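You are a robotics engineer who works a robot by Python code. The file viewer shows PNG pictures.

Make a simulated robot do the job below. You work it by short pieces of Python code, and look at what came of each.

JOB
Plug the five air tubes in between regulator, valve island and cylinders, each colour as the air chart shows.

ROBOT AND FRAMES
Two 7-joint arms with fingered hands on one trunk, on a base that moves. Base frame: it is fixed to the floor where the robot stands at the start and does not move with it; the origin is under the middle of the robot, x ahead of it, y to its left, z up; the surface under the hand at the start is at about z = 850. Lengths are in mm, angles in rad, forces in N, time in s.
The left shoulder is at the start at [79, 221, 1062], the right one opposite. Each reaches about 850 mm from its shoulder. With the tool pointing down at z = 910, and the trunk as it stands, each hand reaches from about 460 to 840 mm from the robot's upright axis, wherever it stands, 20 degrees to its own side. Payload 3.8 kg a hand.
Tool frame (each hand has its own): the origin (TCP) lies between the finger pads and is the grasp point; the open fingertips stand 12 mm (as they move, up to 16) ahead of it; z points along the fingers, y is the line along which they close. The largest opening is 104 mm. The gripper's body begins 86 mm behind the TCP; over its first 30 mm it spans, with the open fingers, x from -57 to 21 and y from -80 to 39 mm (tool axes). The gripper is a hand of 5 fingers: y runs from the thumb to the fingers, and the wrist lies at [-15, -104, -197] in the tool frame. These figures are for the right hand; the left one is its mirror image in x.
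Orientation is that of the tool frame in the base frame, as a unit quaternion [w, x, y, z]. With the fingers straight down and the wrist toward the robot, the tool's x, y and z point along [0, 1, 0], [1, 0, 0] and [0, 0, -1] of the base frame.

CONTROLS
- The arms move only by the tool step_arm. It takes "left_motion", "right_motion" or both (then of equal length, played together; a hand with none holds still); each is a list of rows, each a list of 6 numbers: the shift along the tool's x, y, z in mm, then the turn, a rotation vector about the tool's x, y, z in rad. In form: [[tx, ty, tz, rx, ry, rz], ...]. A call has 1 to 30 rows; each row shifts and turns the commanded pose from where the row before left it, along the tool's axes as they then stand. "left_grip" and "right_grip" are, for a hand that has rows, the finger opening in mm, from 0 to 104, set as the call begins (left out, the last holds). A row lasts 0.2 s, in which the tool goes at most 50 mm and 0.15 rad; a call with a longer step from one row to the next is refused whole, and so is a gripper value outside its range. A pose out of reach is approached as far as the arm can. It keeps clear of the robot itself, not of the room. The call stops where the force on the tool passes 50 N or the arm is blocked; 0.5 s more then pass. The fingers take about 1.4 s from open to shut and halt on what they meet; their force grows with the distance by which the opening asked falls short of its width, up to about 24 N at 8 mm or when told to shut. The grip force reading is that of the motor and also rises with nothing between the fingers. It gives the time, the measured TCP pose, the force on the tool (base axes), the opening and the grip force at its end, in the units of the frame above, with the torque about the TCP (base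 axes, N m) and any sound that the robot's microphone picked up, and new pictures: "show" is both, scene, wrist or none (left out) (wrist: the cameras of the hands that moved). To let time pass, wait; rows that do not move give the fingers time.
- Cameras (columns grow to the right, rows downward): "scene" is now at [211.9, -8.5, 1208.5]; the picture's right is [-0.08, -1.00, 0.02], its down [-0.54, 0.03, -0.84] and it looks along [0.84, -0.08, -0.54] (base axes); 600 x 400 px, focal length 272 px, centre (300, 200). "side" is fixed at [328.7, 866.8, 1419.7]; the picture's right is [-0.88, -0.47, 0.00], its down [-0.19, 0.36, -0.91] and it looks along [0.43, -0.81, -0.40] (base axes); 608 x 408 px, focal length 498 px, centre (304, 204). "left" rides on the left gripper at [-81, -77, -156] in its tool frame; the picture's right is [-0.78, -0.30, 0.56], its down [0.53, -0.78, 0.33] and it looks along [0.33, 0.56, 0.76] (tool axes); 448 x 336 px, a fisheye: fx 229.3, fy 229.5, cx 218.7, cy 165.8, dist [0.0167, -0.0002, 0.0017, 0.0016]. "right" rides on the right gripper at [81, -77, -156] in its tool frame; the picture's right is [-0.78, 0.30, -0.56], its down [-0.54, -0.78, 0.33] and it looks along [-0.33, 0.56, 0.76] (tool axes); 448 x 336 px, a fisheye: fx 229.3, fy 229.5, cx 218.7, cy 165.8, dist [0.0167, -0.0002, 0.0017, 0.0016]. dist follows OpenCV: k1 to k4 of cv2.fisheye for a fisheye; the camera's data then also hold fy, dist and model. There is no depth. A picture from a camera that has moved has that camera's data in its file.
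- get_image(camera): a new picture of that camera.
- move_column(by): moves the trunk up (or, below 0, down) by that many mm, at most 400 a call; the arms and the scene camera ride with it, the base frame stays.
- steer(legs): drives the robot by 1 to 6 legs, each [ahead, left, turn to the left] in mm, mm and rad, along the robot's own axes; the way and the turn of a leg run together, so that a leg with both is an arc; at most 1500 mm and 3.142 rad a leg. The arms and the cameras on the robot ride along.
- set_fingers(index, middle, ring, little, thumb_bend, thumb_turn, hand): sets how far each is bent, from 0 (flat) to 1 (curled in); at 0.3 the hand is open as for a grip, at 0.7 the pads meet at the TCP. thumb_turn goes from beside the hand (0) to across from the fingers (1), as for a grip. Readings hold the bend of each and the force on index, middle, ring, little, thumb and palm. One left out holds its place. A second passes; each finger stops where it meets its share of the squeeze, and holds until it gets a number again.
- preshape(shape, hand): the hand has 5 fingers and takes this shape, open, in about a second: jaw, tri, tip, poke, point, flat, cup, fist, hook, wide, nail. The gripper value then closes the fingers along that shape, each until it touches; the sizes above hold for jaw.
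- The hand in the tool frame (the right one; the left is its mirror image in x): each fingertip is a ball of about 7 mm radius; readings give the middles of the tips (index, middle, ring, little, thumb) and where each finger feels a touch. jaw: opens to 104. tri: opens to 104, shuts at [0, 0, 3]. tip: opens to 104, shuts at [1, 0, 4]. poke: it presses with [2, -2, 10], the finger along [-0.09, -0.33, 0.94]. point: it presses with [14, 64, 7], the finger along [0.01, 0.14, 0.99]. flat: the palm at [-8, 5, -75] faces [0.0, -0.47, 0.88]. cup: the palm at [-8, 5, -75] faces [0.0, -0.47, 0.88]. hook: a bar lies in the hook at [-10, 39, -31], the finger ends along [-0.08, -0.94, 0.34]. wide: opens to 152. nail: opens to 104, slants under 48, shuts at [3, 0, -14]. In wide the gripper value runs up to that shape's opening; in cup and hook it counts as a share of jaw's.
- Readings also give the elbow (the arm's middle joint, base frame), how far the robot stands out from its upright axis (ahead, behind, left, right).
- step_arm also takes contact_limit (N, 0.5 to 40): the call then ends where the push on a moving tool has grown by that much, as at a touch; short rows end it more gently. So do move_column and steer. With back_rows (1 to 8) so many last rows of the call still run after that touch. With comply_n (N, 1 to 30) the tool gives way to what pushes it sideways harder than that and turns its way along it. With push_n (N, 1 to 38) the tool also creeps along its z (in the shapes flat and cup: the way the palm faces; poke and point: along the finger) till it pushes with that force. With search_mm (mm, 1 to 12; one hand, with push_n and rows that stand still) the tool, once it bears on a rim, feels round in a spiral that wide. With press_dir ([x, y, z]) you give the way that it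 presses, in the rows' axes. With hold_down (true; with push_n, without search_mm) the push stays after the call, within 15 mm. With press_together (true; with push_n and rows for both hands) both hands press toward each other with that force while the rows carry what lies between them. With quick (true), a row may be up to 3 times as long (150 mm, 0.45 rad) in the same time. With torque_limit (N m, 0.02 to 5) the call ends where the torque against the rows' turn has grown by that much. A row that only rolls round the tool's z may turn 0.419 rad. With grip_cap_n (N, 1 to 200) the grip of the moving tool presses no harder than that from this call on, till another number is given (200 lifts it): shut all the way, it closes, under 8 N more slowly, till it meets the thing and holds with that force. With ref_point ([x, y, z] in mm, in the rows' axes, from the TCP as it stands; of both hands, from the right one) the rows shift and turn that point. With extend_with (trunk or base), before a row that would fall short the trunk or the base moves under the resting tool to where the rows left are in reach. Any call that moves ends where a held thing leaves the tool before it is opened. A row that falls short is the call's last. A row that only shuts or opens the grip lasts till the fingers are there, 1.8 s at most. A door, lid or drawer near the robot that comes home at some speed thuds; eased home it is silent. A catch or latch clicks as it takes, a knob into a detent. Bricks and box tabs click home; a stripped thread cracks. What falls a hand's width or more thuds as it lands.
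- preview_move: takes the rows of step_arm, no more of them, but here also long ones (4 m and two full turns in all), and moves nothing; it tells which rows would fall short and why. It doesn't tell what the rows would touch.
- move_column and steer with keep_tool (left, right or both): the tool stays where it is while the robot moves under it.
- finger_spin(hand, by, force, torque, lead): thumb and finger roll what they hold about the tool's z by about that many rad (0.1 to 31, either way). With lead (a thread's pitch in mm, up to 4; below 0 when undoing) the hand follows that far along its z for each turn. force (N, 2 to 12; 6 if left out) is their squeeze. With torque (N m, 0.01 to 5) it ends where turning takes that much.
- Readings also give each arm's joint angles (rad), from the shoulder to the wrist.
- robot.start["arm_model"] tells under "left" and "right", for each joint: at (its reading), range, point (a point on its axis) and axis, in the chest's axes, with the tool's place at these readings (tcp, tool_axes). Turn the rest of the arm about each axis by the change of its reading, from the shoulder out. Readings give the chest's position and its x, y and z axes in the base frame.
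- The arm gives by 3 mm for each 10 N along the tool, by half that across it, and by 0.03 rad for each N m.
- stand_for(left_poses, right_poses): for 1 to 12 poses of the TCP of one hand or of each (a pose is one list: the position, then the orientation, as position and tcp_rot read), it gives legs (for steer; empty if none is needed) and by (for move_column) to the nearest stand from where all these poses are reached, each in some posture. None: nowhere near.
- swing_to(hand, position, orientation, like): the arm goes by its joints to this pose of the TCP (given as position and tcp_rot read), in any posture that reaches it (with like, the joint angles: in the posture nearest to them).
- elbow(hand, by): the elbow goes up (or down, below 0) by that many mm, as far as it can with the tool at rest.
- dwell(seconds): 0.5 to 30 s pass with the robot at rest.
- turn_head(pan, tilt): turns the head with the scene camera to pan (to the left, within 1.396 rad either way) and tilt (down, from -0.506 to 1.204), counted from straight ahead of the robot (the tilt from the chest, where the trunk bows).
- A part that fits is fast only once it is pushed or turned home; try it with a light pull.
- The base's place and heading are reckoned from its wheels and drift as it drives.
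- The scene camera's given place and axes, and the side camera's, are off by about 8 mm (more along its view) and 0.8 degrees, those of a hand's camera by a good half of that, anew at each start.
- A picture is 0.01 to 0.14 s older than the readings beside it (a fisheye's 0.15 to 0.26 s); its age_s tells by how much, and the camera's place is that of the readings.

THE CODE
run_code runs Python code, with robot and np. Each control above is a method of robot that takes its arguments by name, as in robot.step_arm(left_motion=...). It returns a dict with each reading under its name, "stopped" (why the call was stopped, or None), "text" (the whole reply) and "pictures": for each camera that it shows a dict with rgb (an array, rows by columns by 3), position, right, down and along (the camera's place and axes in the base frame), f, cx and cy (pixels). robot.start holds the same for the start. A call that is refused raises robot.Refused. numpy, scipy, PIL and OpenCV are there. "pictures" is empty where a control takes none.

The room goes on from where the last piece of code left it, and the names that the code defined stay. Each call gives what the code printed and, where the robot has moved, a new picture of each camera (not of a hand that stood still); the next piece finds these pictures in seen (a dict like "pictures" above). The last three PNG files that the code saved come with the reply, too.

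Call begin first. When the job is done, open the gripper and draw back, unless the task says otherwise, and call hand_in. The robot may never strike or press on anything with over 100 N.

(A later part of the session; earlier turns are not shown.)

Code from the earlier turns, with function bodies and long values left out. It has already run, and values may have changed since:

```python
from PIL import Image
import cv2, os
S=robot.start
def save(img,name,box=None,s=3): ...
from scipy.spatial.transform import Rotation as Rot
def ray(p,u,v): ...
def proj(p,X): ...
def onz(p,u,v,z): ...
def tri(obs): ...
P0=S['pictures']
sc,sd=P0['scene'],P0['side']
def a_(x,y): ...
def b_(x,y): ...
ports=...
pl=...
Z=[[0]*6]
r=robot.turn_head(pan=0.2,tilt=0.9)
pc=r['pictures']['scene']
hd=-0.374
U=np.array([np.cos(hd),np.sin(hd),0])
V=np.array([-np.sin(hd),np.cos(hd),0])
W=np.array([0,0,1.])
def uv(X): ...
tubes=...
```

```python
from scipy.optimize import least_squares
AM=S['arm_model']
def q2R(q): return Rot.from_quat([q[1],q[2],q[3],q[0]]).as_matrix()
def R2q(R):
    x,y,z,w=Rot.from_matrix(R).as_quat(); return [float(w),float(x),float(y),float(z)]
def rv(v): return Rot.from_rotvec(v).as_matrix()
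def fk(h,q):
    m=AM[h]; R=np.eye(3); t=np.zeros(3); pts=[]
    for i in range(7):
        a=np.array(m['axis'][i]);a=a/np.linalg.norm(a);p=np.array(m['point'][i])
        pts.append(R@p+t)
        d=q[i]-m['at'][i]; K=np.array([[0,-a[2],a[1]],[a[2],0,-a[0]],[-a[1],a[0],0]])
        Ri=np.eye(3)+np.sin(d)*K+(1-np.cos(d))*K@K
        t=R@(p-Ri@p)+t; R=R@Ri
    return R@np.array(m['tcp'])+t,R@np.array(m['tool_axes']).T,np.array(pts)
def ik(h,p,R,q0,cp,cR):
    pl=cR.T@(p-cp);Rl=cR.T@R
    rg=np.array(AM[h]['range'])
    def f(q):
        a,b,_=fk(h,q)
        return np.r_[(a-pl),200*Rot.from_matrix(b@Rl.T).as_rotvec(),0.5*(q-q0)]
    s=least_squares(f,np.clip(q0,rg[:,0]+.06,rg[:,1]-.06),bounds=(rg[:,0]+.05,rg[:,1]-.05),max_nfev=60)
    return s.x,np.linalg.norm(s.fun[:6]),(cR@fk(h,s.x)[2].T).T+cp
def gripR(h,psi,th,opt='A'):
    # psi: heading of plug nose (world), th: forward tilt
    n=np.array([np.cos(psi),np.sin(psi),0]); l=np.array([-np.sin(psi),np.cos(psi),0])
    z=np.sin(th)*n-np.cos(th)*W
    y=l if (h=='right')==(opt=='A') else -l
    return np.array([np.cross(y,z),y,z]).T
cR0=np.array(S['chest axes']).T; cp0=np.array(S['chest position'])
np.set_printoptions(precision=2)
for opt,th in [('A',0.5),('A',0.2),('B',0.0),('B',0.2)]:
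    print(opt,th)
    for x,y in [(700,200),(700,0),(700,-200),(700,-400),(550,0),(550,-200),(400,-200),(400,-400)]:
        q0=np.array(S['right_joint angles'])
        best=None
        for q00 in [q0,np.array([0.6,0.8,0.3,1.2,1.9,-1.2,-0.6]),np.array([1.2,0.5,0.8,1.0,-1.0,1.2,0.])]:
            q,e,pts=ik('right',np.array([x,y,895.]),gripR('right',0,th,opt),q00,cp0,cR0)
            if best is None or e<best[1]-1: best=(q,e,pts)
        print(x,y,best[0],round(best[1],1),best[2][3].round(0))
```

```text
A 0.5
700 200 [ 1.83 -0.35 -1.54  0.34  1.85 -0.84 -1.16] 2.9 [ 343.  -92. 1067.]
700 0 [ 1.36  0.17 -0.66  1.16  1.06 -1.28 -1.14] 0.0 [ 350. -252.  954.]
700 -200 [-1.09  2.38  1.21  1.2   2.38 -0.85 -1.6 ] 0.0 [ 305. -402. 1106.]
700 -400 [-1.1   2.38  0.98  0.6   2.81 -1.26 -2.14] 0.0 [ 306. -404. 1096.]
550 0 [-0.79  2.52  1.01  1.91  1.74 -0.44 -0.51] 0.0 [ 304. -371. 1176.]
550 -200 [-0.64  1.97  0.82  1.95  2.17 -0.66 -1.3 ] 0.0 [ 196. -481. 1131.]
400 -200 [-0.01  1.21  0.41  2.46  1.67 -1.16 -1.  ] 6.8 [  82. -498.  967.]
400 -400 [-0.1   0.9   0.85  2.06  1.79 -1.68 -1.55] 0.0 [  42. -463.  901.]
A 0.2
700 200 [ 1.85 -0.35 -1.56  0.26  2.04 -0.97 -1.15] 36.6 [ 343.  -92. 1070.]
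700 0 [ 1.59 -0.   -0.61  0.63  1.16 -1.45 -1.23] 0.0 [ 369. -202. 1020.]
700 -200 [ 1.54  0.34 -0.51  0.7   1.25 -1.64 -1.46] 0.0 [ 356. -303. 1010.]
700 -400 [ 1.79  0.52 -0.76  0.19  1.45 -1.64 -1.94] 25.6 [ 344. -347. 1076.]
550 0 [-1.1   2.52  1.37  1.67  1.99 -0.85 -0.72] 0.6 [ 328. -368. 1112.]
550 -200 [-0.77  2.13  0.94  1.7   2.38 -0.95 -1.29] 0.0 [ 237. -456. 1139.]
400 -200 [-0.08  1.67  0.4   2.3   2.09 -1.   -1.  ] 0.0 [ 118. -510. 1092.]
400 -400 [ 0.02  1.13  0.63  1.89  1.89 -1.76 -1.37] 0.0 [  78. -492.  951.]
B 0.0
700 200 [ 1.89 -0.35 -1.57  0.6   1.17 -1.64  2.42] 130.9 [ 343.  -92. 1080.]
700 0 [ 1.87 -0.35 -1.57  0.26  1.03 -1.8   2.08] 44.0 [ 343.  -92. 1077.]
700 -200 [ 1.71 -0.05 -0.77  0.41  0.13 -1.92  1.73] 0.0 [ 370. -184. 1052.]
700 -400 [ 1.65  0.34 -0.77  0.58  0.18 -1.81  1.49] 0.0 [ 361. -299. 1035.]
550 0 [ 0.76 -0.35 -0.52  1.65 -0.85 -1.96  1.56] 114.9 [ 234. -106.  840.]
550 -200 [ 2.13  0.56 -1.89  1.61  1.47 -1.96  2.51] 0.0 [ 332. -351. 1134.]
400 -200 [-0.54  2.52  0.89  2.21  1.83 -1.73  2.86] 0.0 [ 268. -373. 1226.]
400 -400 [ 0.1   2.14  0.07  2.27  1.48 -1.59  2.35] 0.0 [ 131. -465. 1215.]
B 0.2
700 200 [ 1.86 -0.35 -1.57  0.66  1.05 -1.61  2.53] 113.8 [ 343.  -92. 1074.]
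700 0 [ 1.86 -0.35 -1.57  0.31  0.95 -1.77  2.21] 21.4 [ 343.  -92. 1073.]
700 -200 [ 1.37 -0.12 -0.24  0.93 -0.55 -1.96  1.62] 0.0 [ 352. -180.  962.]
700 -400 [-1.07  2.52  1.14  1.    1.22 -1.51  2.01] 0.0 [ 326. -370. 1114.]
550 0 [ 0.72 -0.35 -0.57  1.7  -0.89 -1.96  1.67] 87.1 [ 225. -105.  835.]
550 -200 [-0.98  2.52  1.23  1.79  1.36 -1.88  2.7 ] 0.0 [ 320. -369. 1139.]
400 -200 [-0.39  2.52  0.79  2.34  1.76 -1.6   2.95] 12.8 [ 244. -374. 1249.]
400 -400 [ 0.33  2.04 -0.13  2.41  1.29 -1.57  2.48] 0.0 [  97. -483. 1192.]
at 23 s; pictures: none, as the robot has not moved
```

```python
r=robot.steer(legs=[[0,0,-0.374]])
print(r['robot x, y, heading'],r['stopped'])
r=robot.turn_head(pan=1.39,tilt=0.6); pl_=r['pictures']['scene']; Image.fromarray(pl_['rgb']).resize((1200,800)).save('a.png')
```

```text
[0.7, 0.1, -0.388] None
at 26 s; pictures: scene, right, left, side, a.png
```

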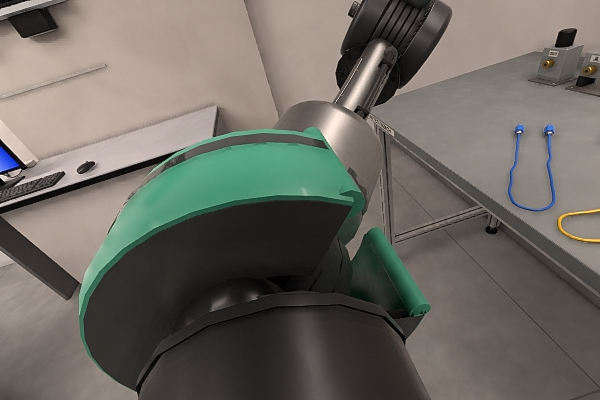

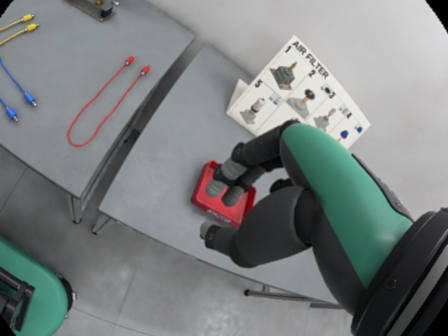

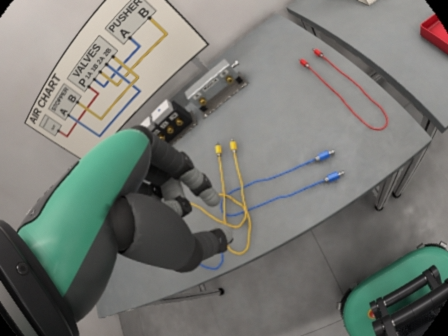

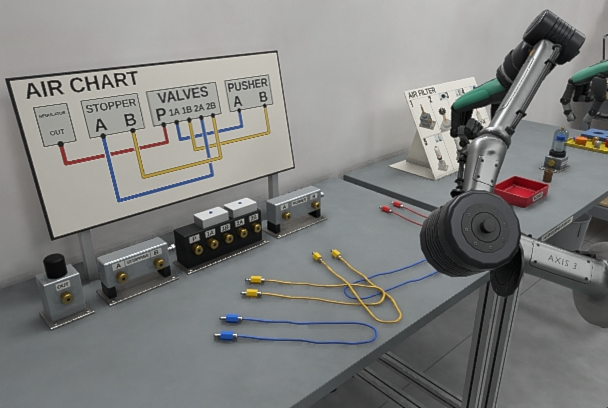

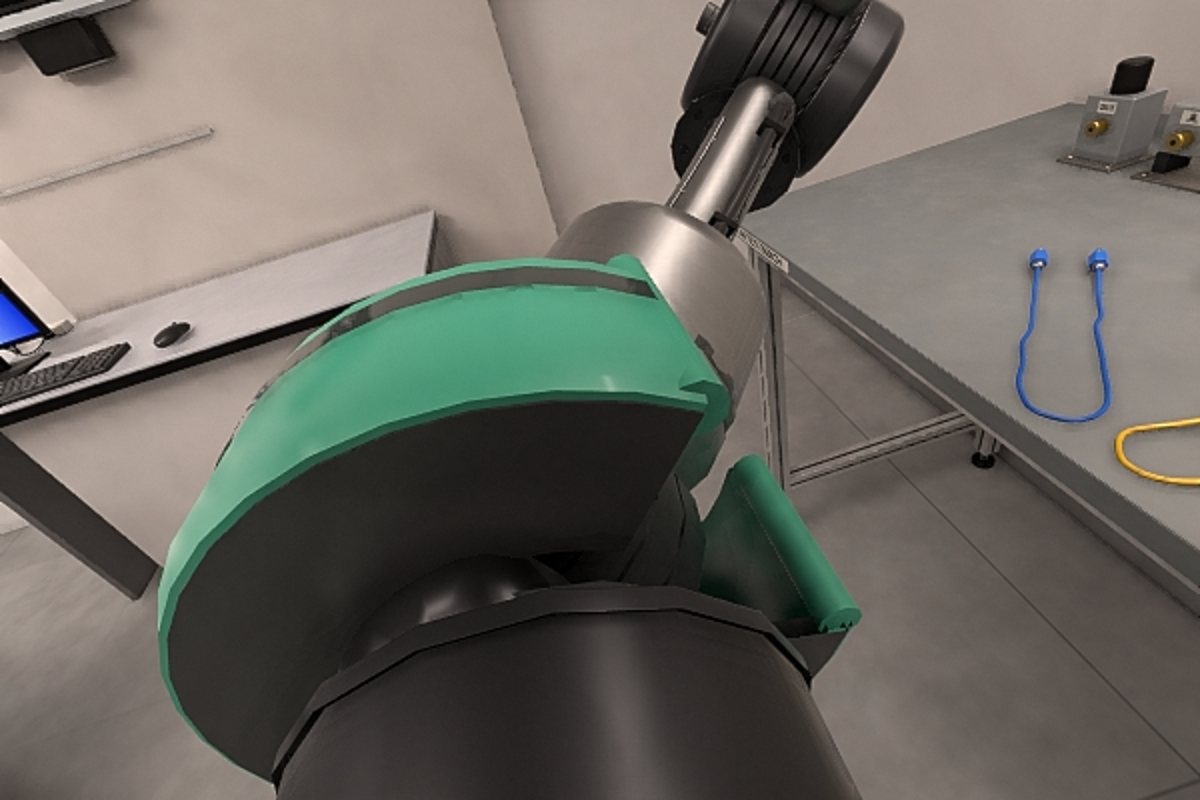

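```python
d=[uv(onz(pl_,*q,750)) for q in [(0,207),(180,150),(217,106)]]+[uv(onz(pl_,68,299,0))]
print(d)
if min(x[1] for x in d)>1000:
    r=robot.steer(legs=[[0,400,0.014],[90,0,0]])
    print(r['robot x, y, heading'],r['stopped'])
    r=robot.turn_head(pan=0,tilt=0.45)
```

```text
[array([-1247.75,  1425.84,   750.  ]), array([-338.57, 1426.78,  750.  ]), array([-183.77, 2045.72,  750.  ]), array([-1514.97,  1495.54,     0.  ])]
[232.7, 339.2, -0.375] None
at 32 s; pictures: scene, right, left, side
```

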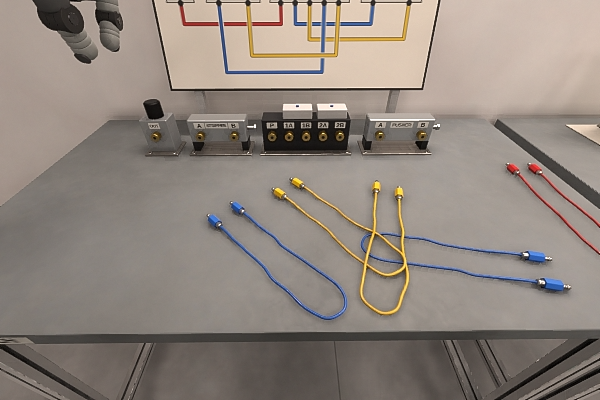

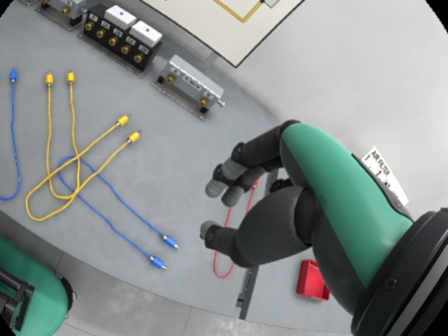

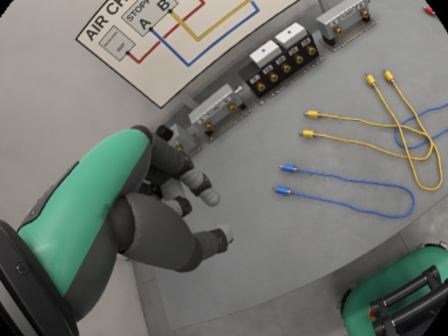

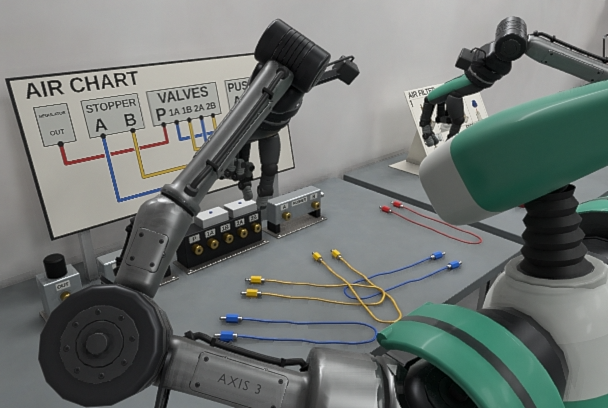

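```python
T=np.array([U,V,W]).T   # table->world
last=r
def upd(r):
    global last
    last=r; return r
def pose(h,r=None):
    r=r or last
    return T.T@np.array(r[h+'_position'],float),T.T@q2R(r[h+'_tcp_rot'])
def tcam(p):
    q=dict(p)
    for k in ['position','right','down','along']: q[k]=T.T@np.array(p[k],float)
    return q
def rows_between(p0,R0,p1,R1,step=35,rstep=0.11,n=None):
    w=Rot.from_matrix(R0.T@R1).as_rotvec()
    if n is None: n=int(max(1,np.ceil(max(np.linalg.norm(p1-p0)/step,np.linalg.norm(w)/rstep))))
    rows=[]
    for i in range(n):
        Ri=R0@rv(w*i/n)
        rows.append([float(x) for x in np.r_[Ri.T@(p1-p0)/n,w/n]])
    return rows
def info(h,r=None):
    r=r or last
    p,R=pose(h,r)
    print(h,'p',p.round(1),'F',(T.T@np.array(r[h+'_wrist_force'])).round(1),'open',r[h+'_opening'],'grip',r[h+'_grip_force'],'elb',(T.T@np.array(r[h+'_elbow'])).round(0),'q',np.round(r[h+'_joint angles'],2),'stop',r['stopped'])
def go(h,p,R=None,step=35,rstep=0.11,grip=None,fix=0,quiet=False,**kw):
    p=np.array(p,float)
    for it in range(1+fix):
        p0,R0=pose(h)
        if R is None: R=R0
        if it>0 and np.linalg.norm(p-p0)<0.4 and Rot.from_matrix(R0.T@R).magnitude()<0.006: break
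        rows=rows_between(p0,R0,p,R,step,rstep)
        while rows:
            a={h+'_motion':rows[:30]}; rows=rows[30:]
            if grip is not None: a[h+'_grip']=grip; grip=None
            r=upd(robot.step_arm(**a,**kw))
            if r['stopped']:
                info(h); return r
    if not quiet: info(h)
    return last
def prev(h,p,R):
    p0,R0=pose(h)
    r=robot.preview_move(**{h+'_motion':rows_between(p0,R0,np.array(p,float),R,45,0.14)[:30]})
    return r
def base():
    x,y,a=last['robot x, y, heading']; return uv(np.array([x,y,0]))[:2].round(1),round(a-hd,3),(T.T@np.array(last['chest position'])).round(1),np.array(last['chest axes'][0]).round(3)
print(base())
r=upd(robot.move_column(by=80)); print(base()); info('left');info('right')
print(prev('right',[740,230,1000],gripR('right',0,0.5))['text'])
print(prev('left',[700,560,1020],gripR('left',0,0.5))['text'])
```

```text
(array([ 92.5, 400.8]), -0.001, array([ 134.3,  399.1, 1071.8]), array([ 0.9 , -0.36, -0.24]))
(array([ 92.5, 400.8]), -0.001, array([ 104.8,  399.5, 1154.8]), array([ 0.92, -0.36, -0.14]))
left p [ 523.5  561.5 1239.1] F [ 0.1  0.1 -0.5] open 18.4 grip 0.1 elb [ 354.  814. 1217.] q [ 1.93  0.8  -0.88  1.94  1.42 -2.02  1.  ] stop None
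right p [ 535.9  111.  1223.9] F [-0.4 -0.3 -0.1] open 18.3 grip 0.1 elb [ 165.  -62. 1316.] q [ 0.18  2.13  0.54  1.92  1.96 -1.3   0.6 ] stop None
every row is in reach
right fingertips at the last pose, as now bent (base frame): [[774.0, -39.0, 996.0], [788.0, -45.0, 1005.0], [766.0, -61.0, 1064.0], [772.0, -64.0, 1076.0], [769.0, -73.0, 1001.0]]
every row is in reach
left fingertips at the last pose, as now bent (base frame): [[854.0, 252.0, 1018.0], [846.0, 275.0, 1067.0], [856.0, 274.0, 1081.0], [864.0, 272.0, 1092.0], [866.0, 282.0, 1019.0]]
at 34 s; pictures: scene, right, left, side
```

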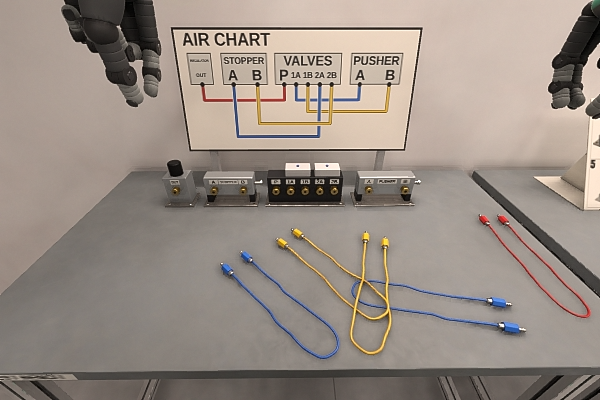

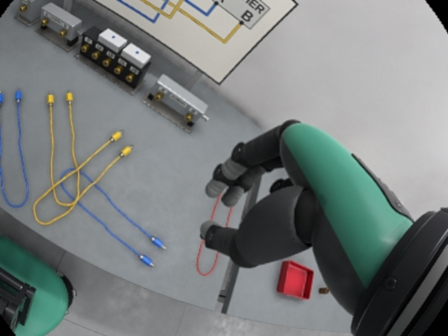

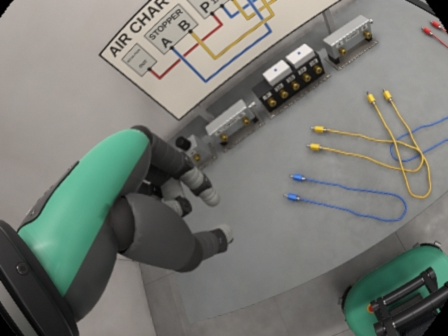

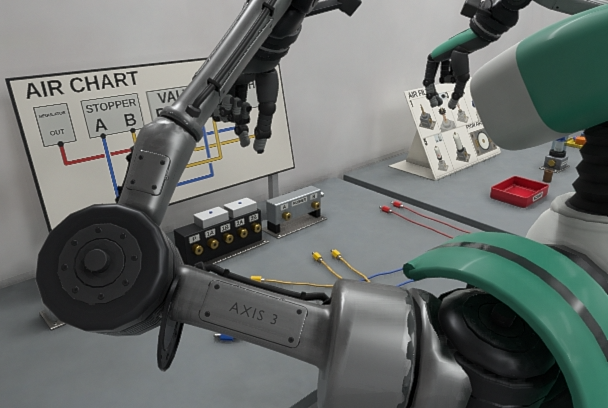

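```python
Rr=gripR('right',0.8,0.0)
print(prev('right',[480,130,1100],Rr)['text'][:300])
r=go('right',[480,130,1100],Rr)
r=robot.get_image(camera='right'); pr=tcam(r['pictures']['right']); save(pr['rgb'],'a.png',None,3); print(pr['position'])
```

```text
every row is in reach
right fingertips at the last pose, as now bent (base frame): [[480.0, -43.0, 1099.0], [496.0, -36.0, 1099.0], [520.0, -50.0, 1158.0], [530.0, -46.0, 1165.0], [501.0, -69.0, 1100.0]]
right p [ 479.8  129.7 1102.4] F [ 0.5 -0.2  0.1] open 18.3 grip 0.0 elb [ 260.  -61. 1273.] q [-0.5   2.12  0.82  1.68  2.63 -1.79 -1.8 ] stop None
[ 475.85   19.28 1257.6 ]
at 39 s; pictures: scene, right, side, a.png
```

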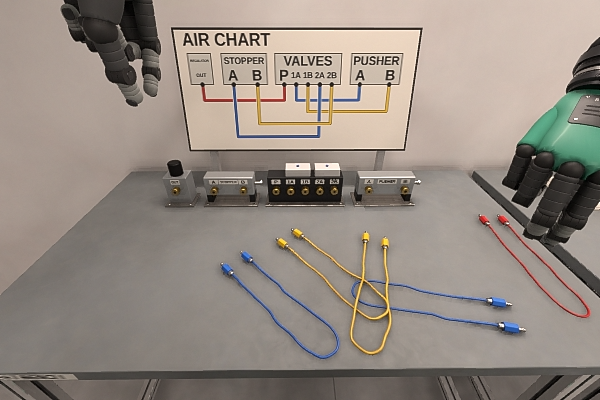

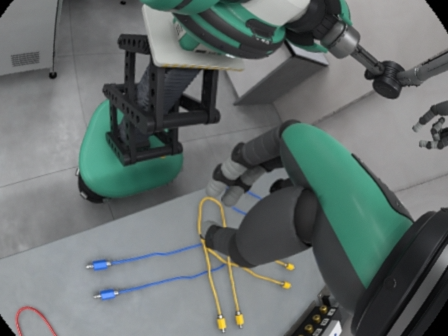

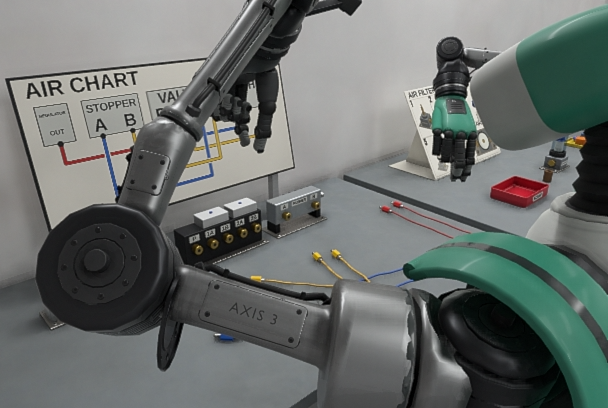

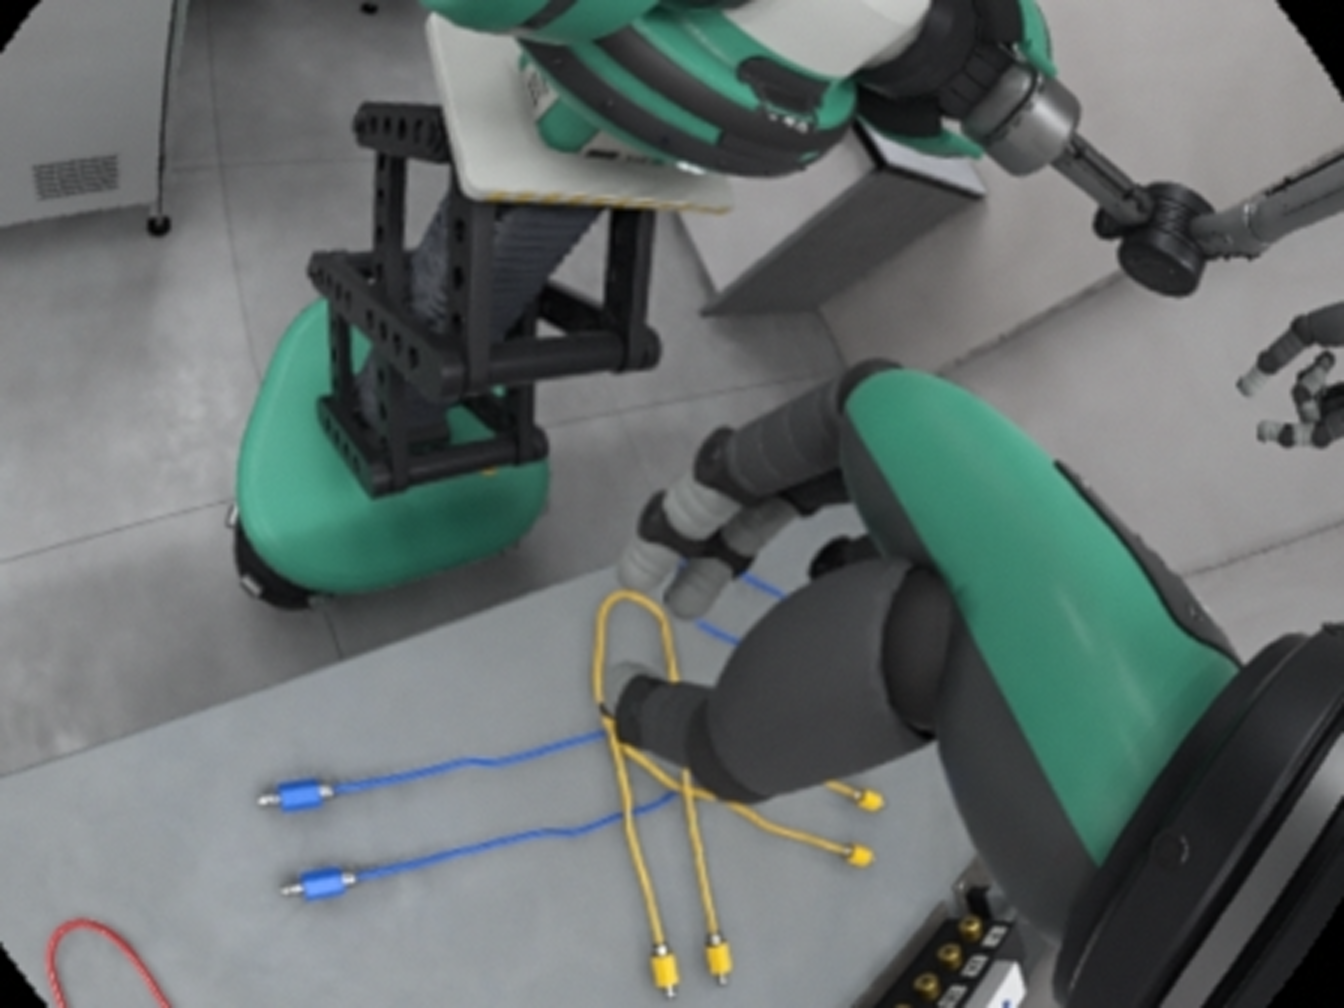

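```python
def sym(p,a,b,vc):
    o,d1=ray(p,*a);_,d2=ray(p,*b)
    f=lambda t:[ (o+t[0]*d1)[2]-(o+t[1]*d2)[2],(o+t[0]*d1)[0]-(o+t[1]*d2)[0],((o+t[0]*d1)[1]+(o+t[1]*d2)[1])/2-vc]
    s=least_squares(f,[500,600]); return o+s.x[0]*d1,o+s.x[1]*d2
print('plate',sym(pr,(465/3,197/3),(732/3,210/3),400))
print('knee',sym(pr,(450/3,398/3),(655/3,365/3),400))
o,d=ray(pr,790/3,172/3); print('chest',o+d*(400-o[1])/d[1])
print('edge',onz(pr,0,778/3,850),onz(pr,600/3,570/3,850))
```

```text
plate (array([132.35, 251.39, 876.57]), array([119.62, 547.03, 888.29]))
knee (array([232.25, 274.25, 713.81]), array([216.1 , 524.08, 721.24]))
chest [ 227.82  400.   1050.26]
edge [ 464.76 -117.26  850.  ] [434.85 285.05 850.  ]
at 39 s; pictures: none, as the robot has not moved
```

```python
r=go('right',[520,130,1100],gripR('right',0,0.4))
r=upd(robot.steer(legs=[[120,0,0]])); print(base(),r['stopped'])
r=upd(robot.preshape(shape='tip',hand='right'))
print(prev('left',[720,620,1020],gripR('left',0,0.5))['text'][:200])
r=go('left',[720,620,1020],gripR('left',0,0.5))
r=go('right',[740,230,980],gripR('right',0,0.5),grip=30)
print(base())
```

```text
right p [ 519.5  128.8 1100.4] F [-1.1  0.3 -0.6] open 18.3 grip 0.1 elb [ 179. -111. 1182.] q [-0.22  1.65  0.75  2.04  2.2  -1.24 -1.16] stop None
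(array([212.9, 394. ]), -0.001, array([ 219.9,  398.6, 1154.8]), array([ 0.92, -0.36, -0.14])) None
every row is in reach
left fingertips at the last pose, as now bent (base frame): [[893.0, 299.0, 1017.0], [885.0, 323.0, 1066.0], [895.0, 322.0, 1081.0], [903.0, 320.0, 1092.0], [904.0, 329.0, 1018.0
left p [ 721.6  619.9 1020.2] F [-0.5 -0.1 -0.1] open 18.4 grip 0.0 elb [ 370.  888. 1114.] q [ 1.22  1.25 -0.86  1.96  1.81 -1.11 -1.13] stop None
right p [737.1 230.4 980.7] F [ 0.2  1.2 -0.5] open 30.1 grip 0.0 elb [ 397.  -62. 1247.] q [-0.68  2.12  0.72  1.95  2.25 -0.54 -1.28] stop None
(array([212.9, 394. ]), -0.001, array([ 221.6,  399.3, 1154.3]), array([ 0.92, -0.36, -0.14]))
at 49 s; pictures: scene, right, left, side
```

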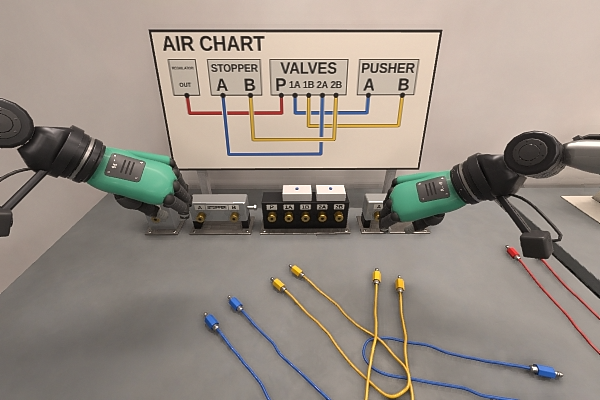

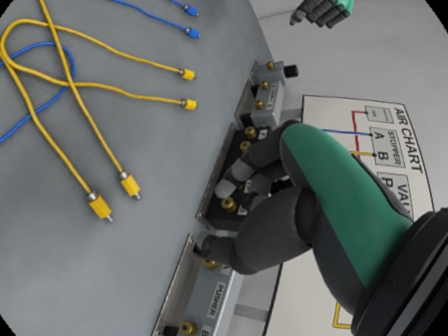

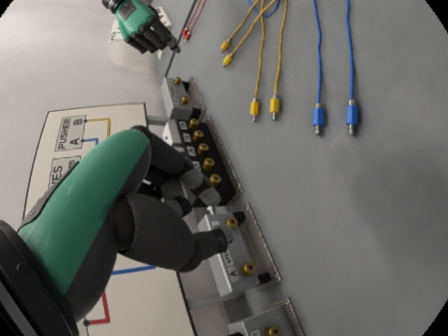

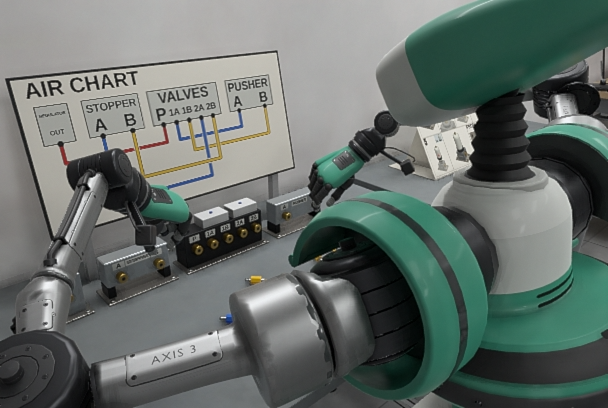

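```python
HS=np.array([[0,22,3,9],[0,-22,3,9],[5,35,-30,14],[-15,28,-50,22],[-38,25,-52,18],[0,-36,-40,15],[-15,0,-95,45],[-15,-50,-140,45],[-15,-104,-197,52],[88,-87,-172,32]],float)
def hand_s(h,p,R):
    s=HS.copy()
    if h=='left': s[:,0]*=-1
    return s[:,:3]@R.T+p,s[:,3]
def dbox(X,lo,hi): return np.linalg.norm(np.maximum(np.maximum(np.array(lo)-X,X-np.array(hi)),0),axis=1)
def clear(h,p,R):
    X,rad=hand_s(h,np.array(p,float),R)
    d=[X[:,2]-850,dbox(X,[885,70,850],[945,790,937]),dbox(X,[895,295,850],[935,460,958]),dbox(X,[895,730,850],[935,775,968]),(985+(X[:,2]-966)*0.21-X[:,0])*0.97]
    return (np.array(d)-rad).min(axis=1).round(0)
def snap(h,n=3):
    ims=[]
    for i in range(n):
        r=robot.get_image(camera=h); p=tcam(r['pictures'][h]); ims.append(p['rgb'].astype(float))
    p['rgb']=np.mean(ims,axis=0).round().astype(np.uint8); p['std']=np.std(ims,axis=0).mean()
    if h in('left','right'): p['tp'],p['tR']=pose(h)
    p['h']=h
    return p
def still(h,n=2):
    return upd(robot.step_arm(**{h+'_motion':[[0]*6]*n}))
views=[]
cand=[([800,280,990],0,0.9),([840,330,1000],0.0,1.0),([800,200,960],0.35,0.7),([820,130,990],0.1,0.8),([790,60,940],-0.2,0.5),([800,330,1000],-0.6,0.9)]
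for p,ps,th in cand:
    print(clear('right',p,gripR('right',ps,th)))
go('left',[680,700,1050],gripR('left',0,0.5))
for p,ps,th in cand:
    R=gripR('right',ps,th)
    t=prev('right',p,R)['text']
    if not t.startswith('every'): print(t[:200]); continue
    go('right',p,R); still('right'); views.append(snap('right'))
print([v['std'] for v in views])
def sheet(vs,name,cols=3,s=1.5):
    ims=[cv2.resize(v['rgb'] if isinstance(v,dict) else v,None,fx=s,fy=s,interpolation=cv2.INTER_CUBIC) for v in vs]
    while len(ims)%cols: ims.append(np.zeros_like(ims[0]))
    Image.fromarray(np.vstack([np.hstack(ims[i:i+cols]) for i in range(0,len(ims),cols)])).save(name)
sheet(views,'a.png',3,1.2)
```

```text
[129.  88.  88. 420. 173.]
[137.  66.  57. 363. 136.]
[ 99.  69. 116. 504. 160.]
[129.  70. 155. 564. 151.]
[ 78.  80. 213. 628. 166.]
[139.  84.  81. 358. 163.]
left p [ 680.1  702.1 1050.6] F [-0.3  0.4 -0.1] open 18.4 grip 0.1 elb [ 297.  913. 1151.] q [ 1.16  1.56 -0.77  1.98  2.1  -1.13 -1.36] stop None
right p [801.9 280.6 989. ] F [-0.4 -0.4  0.1] open 30.1 grip 0.1 elb [ 442.    1. 1304.] q [-0.61  2.45  0.48  1.95  2.01  0.09 -1.09] stop None
right p [841.5 330.5 999.2] F [-1.  -0.2  0.7] open 30.1 grip 0.0 elb [ 478.   34. 1288.] q [-0.78  2.57  0.65  1.82  2.75  0.17 -1.84] stop None
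right p [800.7 197.5 961.2] F [0.9 0.  0. ] open 30.1 grip 0.1 elb [ 428.  -59. 1197.] q [-1.07  2.12  1.    1.57  2.65 -0.78 -2.19] stop None
right p [817.7 130.7 988.3] F [-0.5  1.2 -1.2] open 30.1 grip 0.1 elb [ 389.  -82. 1195.] q [-0.96  1.97  0.94  1.64  2.54 -0.62 -2.04] stop None
right p [792.8  58.7 942.2] F [0.3 0.1 0.5] open 30.1 grip 0.1 elb [ 380.  -87. 1203.] q [-0.84  1.96  0.74  1.58  2.4  -0.68 -1.63] stop None
right p [ 798.6  331.4 1000.5] F [-0.1 -0.1 -0.4] open 30.1 grip 0.0 elb [ 501.   43. 1245.] q [-1.01  2.56  1.08  1.99  0.63 -1.01  0.57] stop None
[np.float64(1.5693654547053177), np.float64(1.3496088568211178), np.float64(4.2568871691469266), np.float64(5.067637817803447), np.float64(4.474655429690018), np.float64(2.7990338831310884)]
at 62 s; pictures: scene, right, left, side, a.png
```

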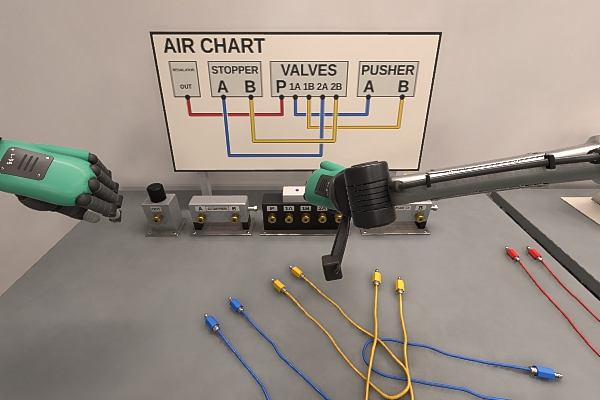

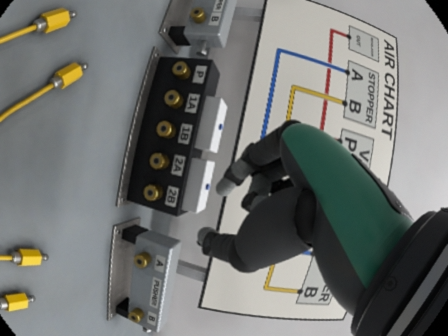

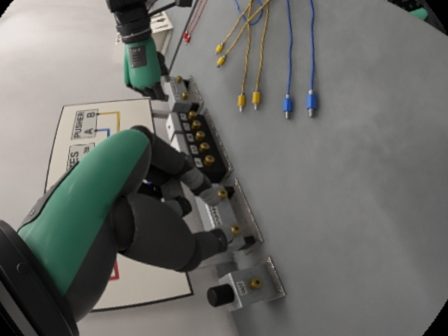

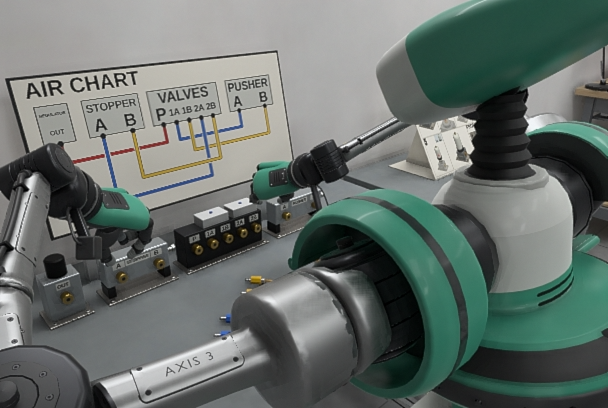

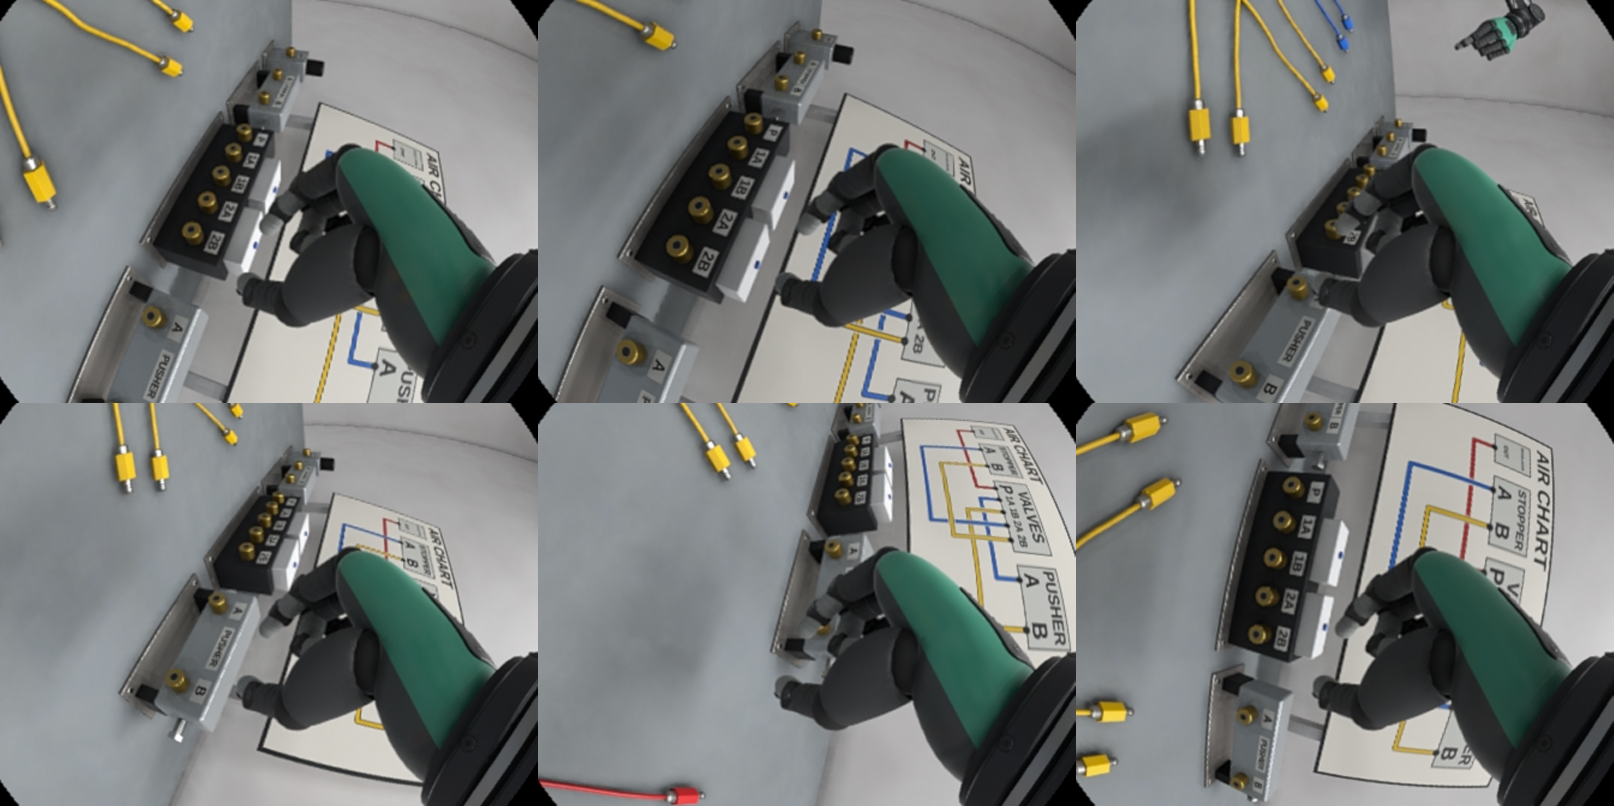

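```python
save(views[1]['rgb'],'a.png',(40,80,220,330),5)
save(views[2]['rgb'],'b.png',(80,60,160,140),10)
ims=[robot.get_image(camera='right') for i in range(4)]
print([ (i['pictures']['right']['rgb'].mean(),i['pictures']['right']['age_s'],i.get('clock')) for i in ims])
print([np.abs(ims[0]['pictures']['right']['rgb'].astype(float)-i['pictures']['right']['rgb']).mean() for i in ims])
print(ims[0].keys())
for v in views:
    Rc=np.array([v['right'],v['down'],v['along']]).T
    print(v['tR'].T@(v['position']-v['tp']),np.round(Rot.from_matrix(v['tR'].T@Rc).as_rotvec()*1000,1))
```

```text
[(np.float64(110.4164452239229), 0.213, None), (np.float64(115.47301720167233), 0.213, None), (np.float64(107.90911104024943), 0.213, None), (np.float64(124.54760797548185), 0.213, None)]
[np.float64(0.0), np.float64(5.071643370890023), np.float64(2.5662290958049887), np.float64(14.133616337159864)]
dict_keys(['stopped', 'text', 'taken', 'pictures'])
[  81.59  -76.94 -155.65] [-670.   672.  2507.5]
[  80.46  -78.21 -154.51] [-672.3  672.8 2508.2]
[  80.88  -77.01 -156.78] [-672.5  672.2 2505.5]
[  79.67  -76.88 -156.34] [-676.5  673.1 2504.5]
[  82.13  -77.14 -154.73] [-675.   675.1 2504.5]
[  81.61  -77.88 -156.95] [-676.7  673.6 2505.4]
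at 62 s; pictures: a.png, b.png
```

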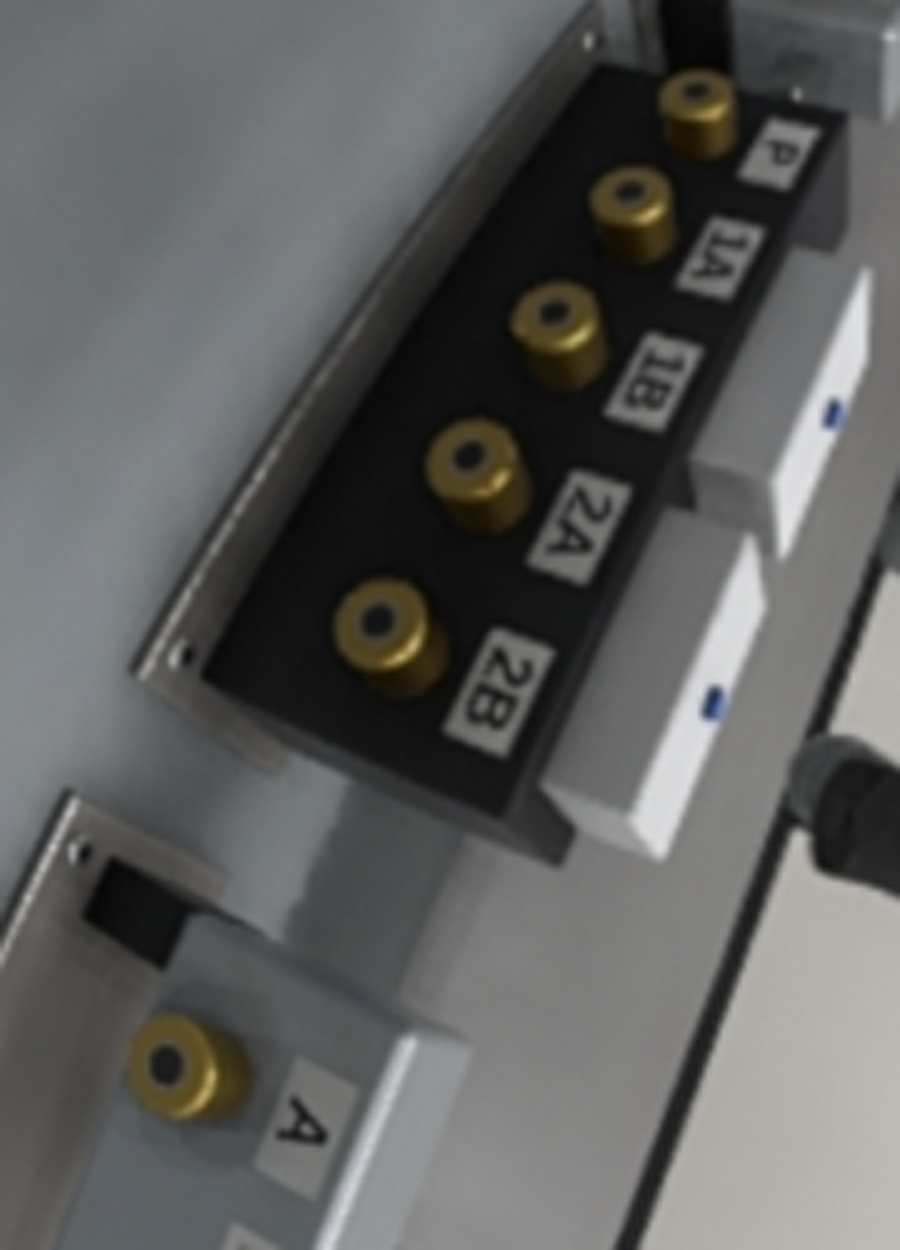

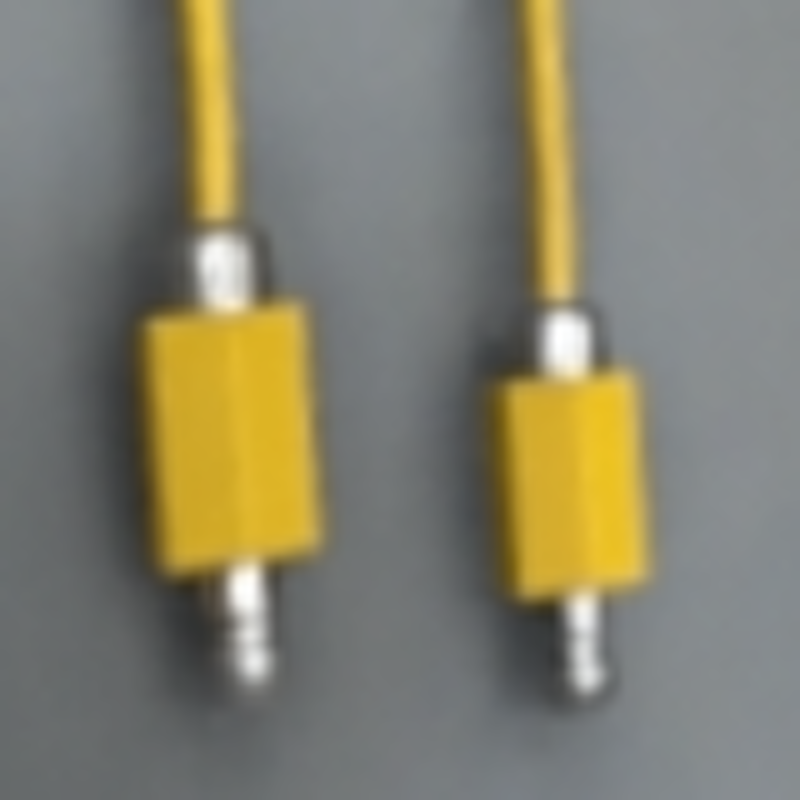

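```python
go('right',[720,150,1020],gripR('right',0,0.6))
cand=[([800,520,990],0,0.9),([840,470,1000],0.0,1.0),([800,600,980],-0.35,0.8),([820,680,1000],-0.1,0.9),([810,770,990],0.1,0.8),([800,470,1000],0.5,0.9)]
for p,ps,th in cand:
    R=gripR('left',ps,th)
    t=prev('left',p,R)['text']
    if not t.startswith('every') or clear('left',p,R).min()<40: print(t[:200]); continue
    go('left',p,R); still('left'); views.append(snap('left'))
PORT={k:np.array([875,v,896.]) for k,v in dict(OUT=753,SA=647,SB=566,P=477,A1=438,B1=397,A2=357,B2=317,PA=223,PB=125).items()}
from scipy import ndimage as ndi
def holes(img,s=4):
    im=cv2.resize(img,None,fx=s,fy=s,interpolation=cv2.INTER_CUBIC).astype(float)
    Y=((im[...,0]+im[...,1])/2-im[...,2])/(im.mean(2)+15)
    m=Y>0.42
    f=ndi.binary_fill_holes(m)&~m
    lab,n=ndi.label(f); out=[]
    g=im[...,0]
    for i,sl in enumerate(ndi.find_objects(lab)):
        mm=lab[sl]==i+1
        if mm.sum()<3*s*s or mm.sum()>200*s*s: continue
        y0,y1,x0,x1=max(sl[0].start-6,0),sl[0].stop+6,max(sl[1].start-6,0),sl[1].stop+6
        mm=ndi.binary_dilation(lab[y0:y1,x0:x1]==i+1,iterations=2); gg=g[y0:y1,x0:x1]
        lo=gg[mm].min(); hi=np.percentile(gg[mm],85)
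        if lo>90 or hi-lo<15: continue
        w=np.clip((lo+0.7*(hi-lo))-gg,0,None)*mm
        cy,cx=ndi.center_of_mass(w)
        out.append(((cx+x0+.5)/s-.5,(cy+y0+.5)/s-.5,mm.sum()/s/s))
    return np.array(out).reshape(-1,3)
ims=[]
for v in views:
    v['holes']=holes(v['rgb'])
    im=cv2.resize(v['rgb'],None,fx=1.2,fy=1.2)
    for x,y,a in v['holes']: cv2.circle(im,(int(x*1.2),int(y*1.2)),7,(255,0,0),1)
    for k,X in PORT.items():
        x,y=proj(v,X); cv2.drawMarker(im,(int(x*1.2),int(y*1.2)),(0,255,0),cv2.MARKER_CROSS,6)
    ims.append(im)
sheet(ims[:6],'a.png',3,1);sheet(ims[6:],'b.png',3,1)
```

```text
right p [ 720.7  150.1 1019.1] F [-0.2 -1.2  0.4] open 30.1 grip 0.1 elb [ 327. -108. 1184.] q [-0.65  1.75  0.84  2.    2.1  -0.78 -1.39] stop None
left p [797.9 520.4 989. ] F [0.5 0.9 0.2] open 18.4 grip 0.1 elb [ 420.  851. 1069.] q [ 1.15  1.   -1.    1.97  1.2  -0.71 -0.97] stop None
left p [839.4 468.9 997.5] F [0.  1.1 0.1] open 18.4 grip 0.1 elb [ 464.  814. 1056.] q [ 1.21  0.8  -1.06  1.84  1.01 -0.69 -0.92] stop None
left p [801.5 600.  981.2] F [ 0.1 -0.6 -0.6] open 18.4 grip 0.0 elb [ 414.  862. 1077.] q [ 1.14  1.05 -0.89  1.63  1.98 -1.02 -1.87] stop None
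left p [ 820.3  679.1 1000.5] F [0.  0.4 1.3] open 18.4 grip 0.1 elb [ 370.  885. 1096.] q [ 1.07  1.22 -0.84  1.67  1.99 -0.81 -1.84] stop None
left p [808.6 770.5 987.5] F [0.4 0.5 0.4] open 18.4 grip 0.0 elb [ 342.  898. 1110.] q [ 1.03  1.34 -0.81  1.6   2.01 -0.85 -1.75] stop None
left p [800.5 472.  998.2] F [-0.3 -0.8 -0.2] open 18.4 grip 0.1 elb [ 485.  779. 1048.] q [ 1.22  0.67 -1.09  2.01  0.43 -1.23 -0.15] stop None
at 75 s; pictures: scene, right, left, side, a.png, b.png
```

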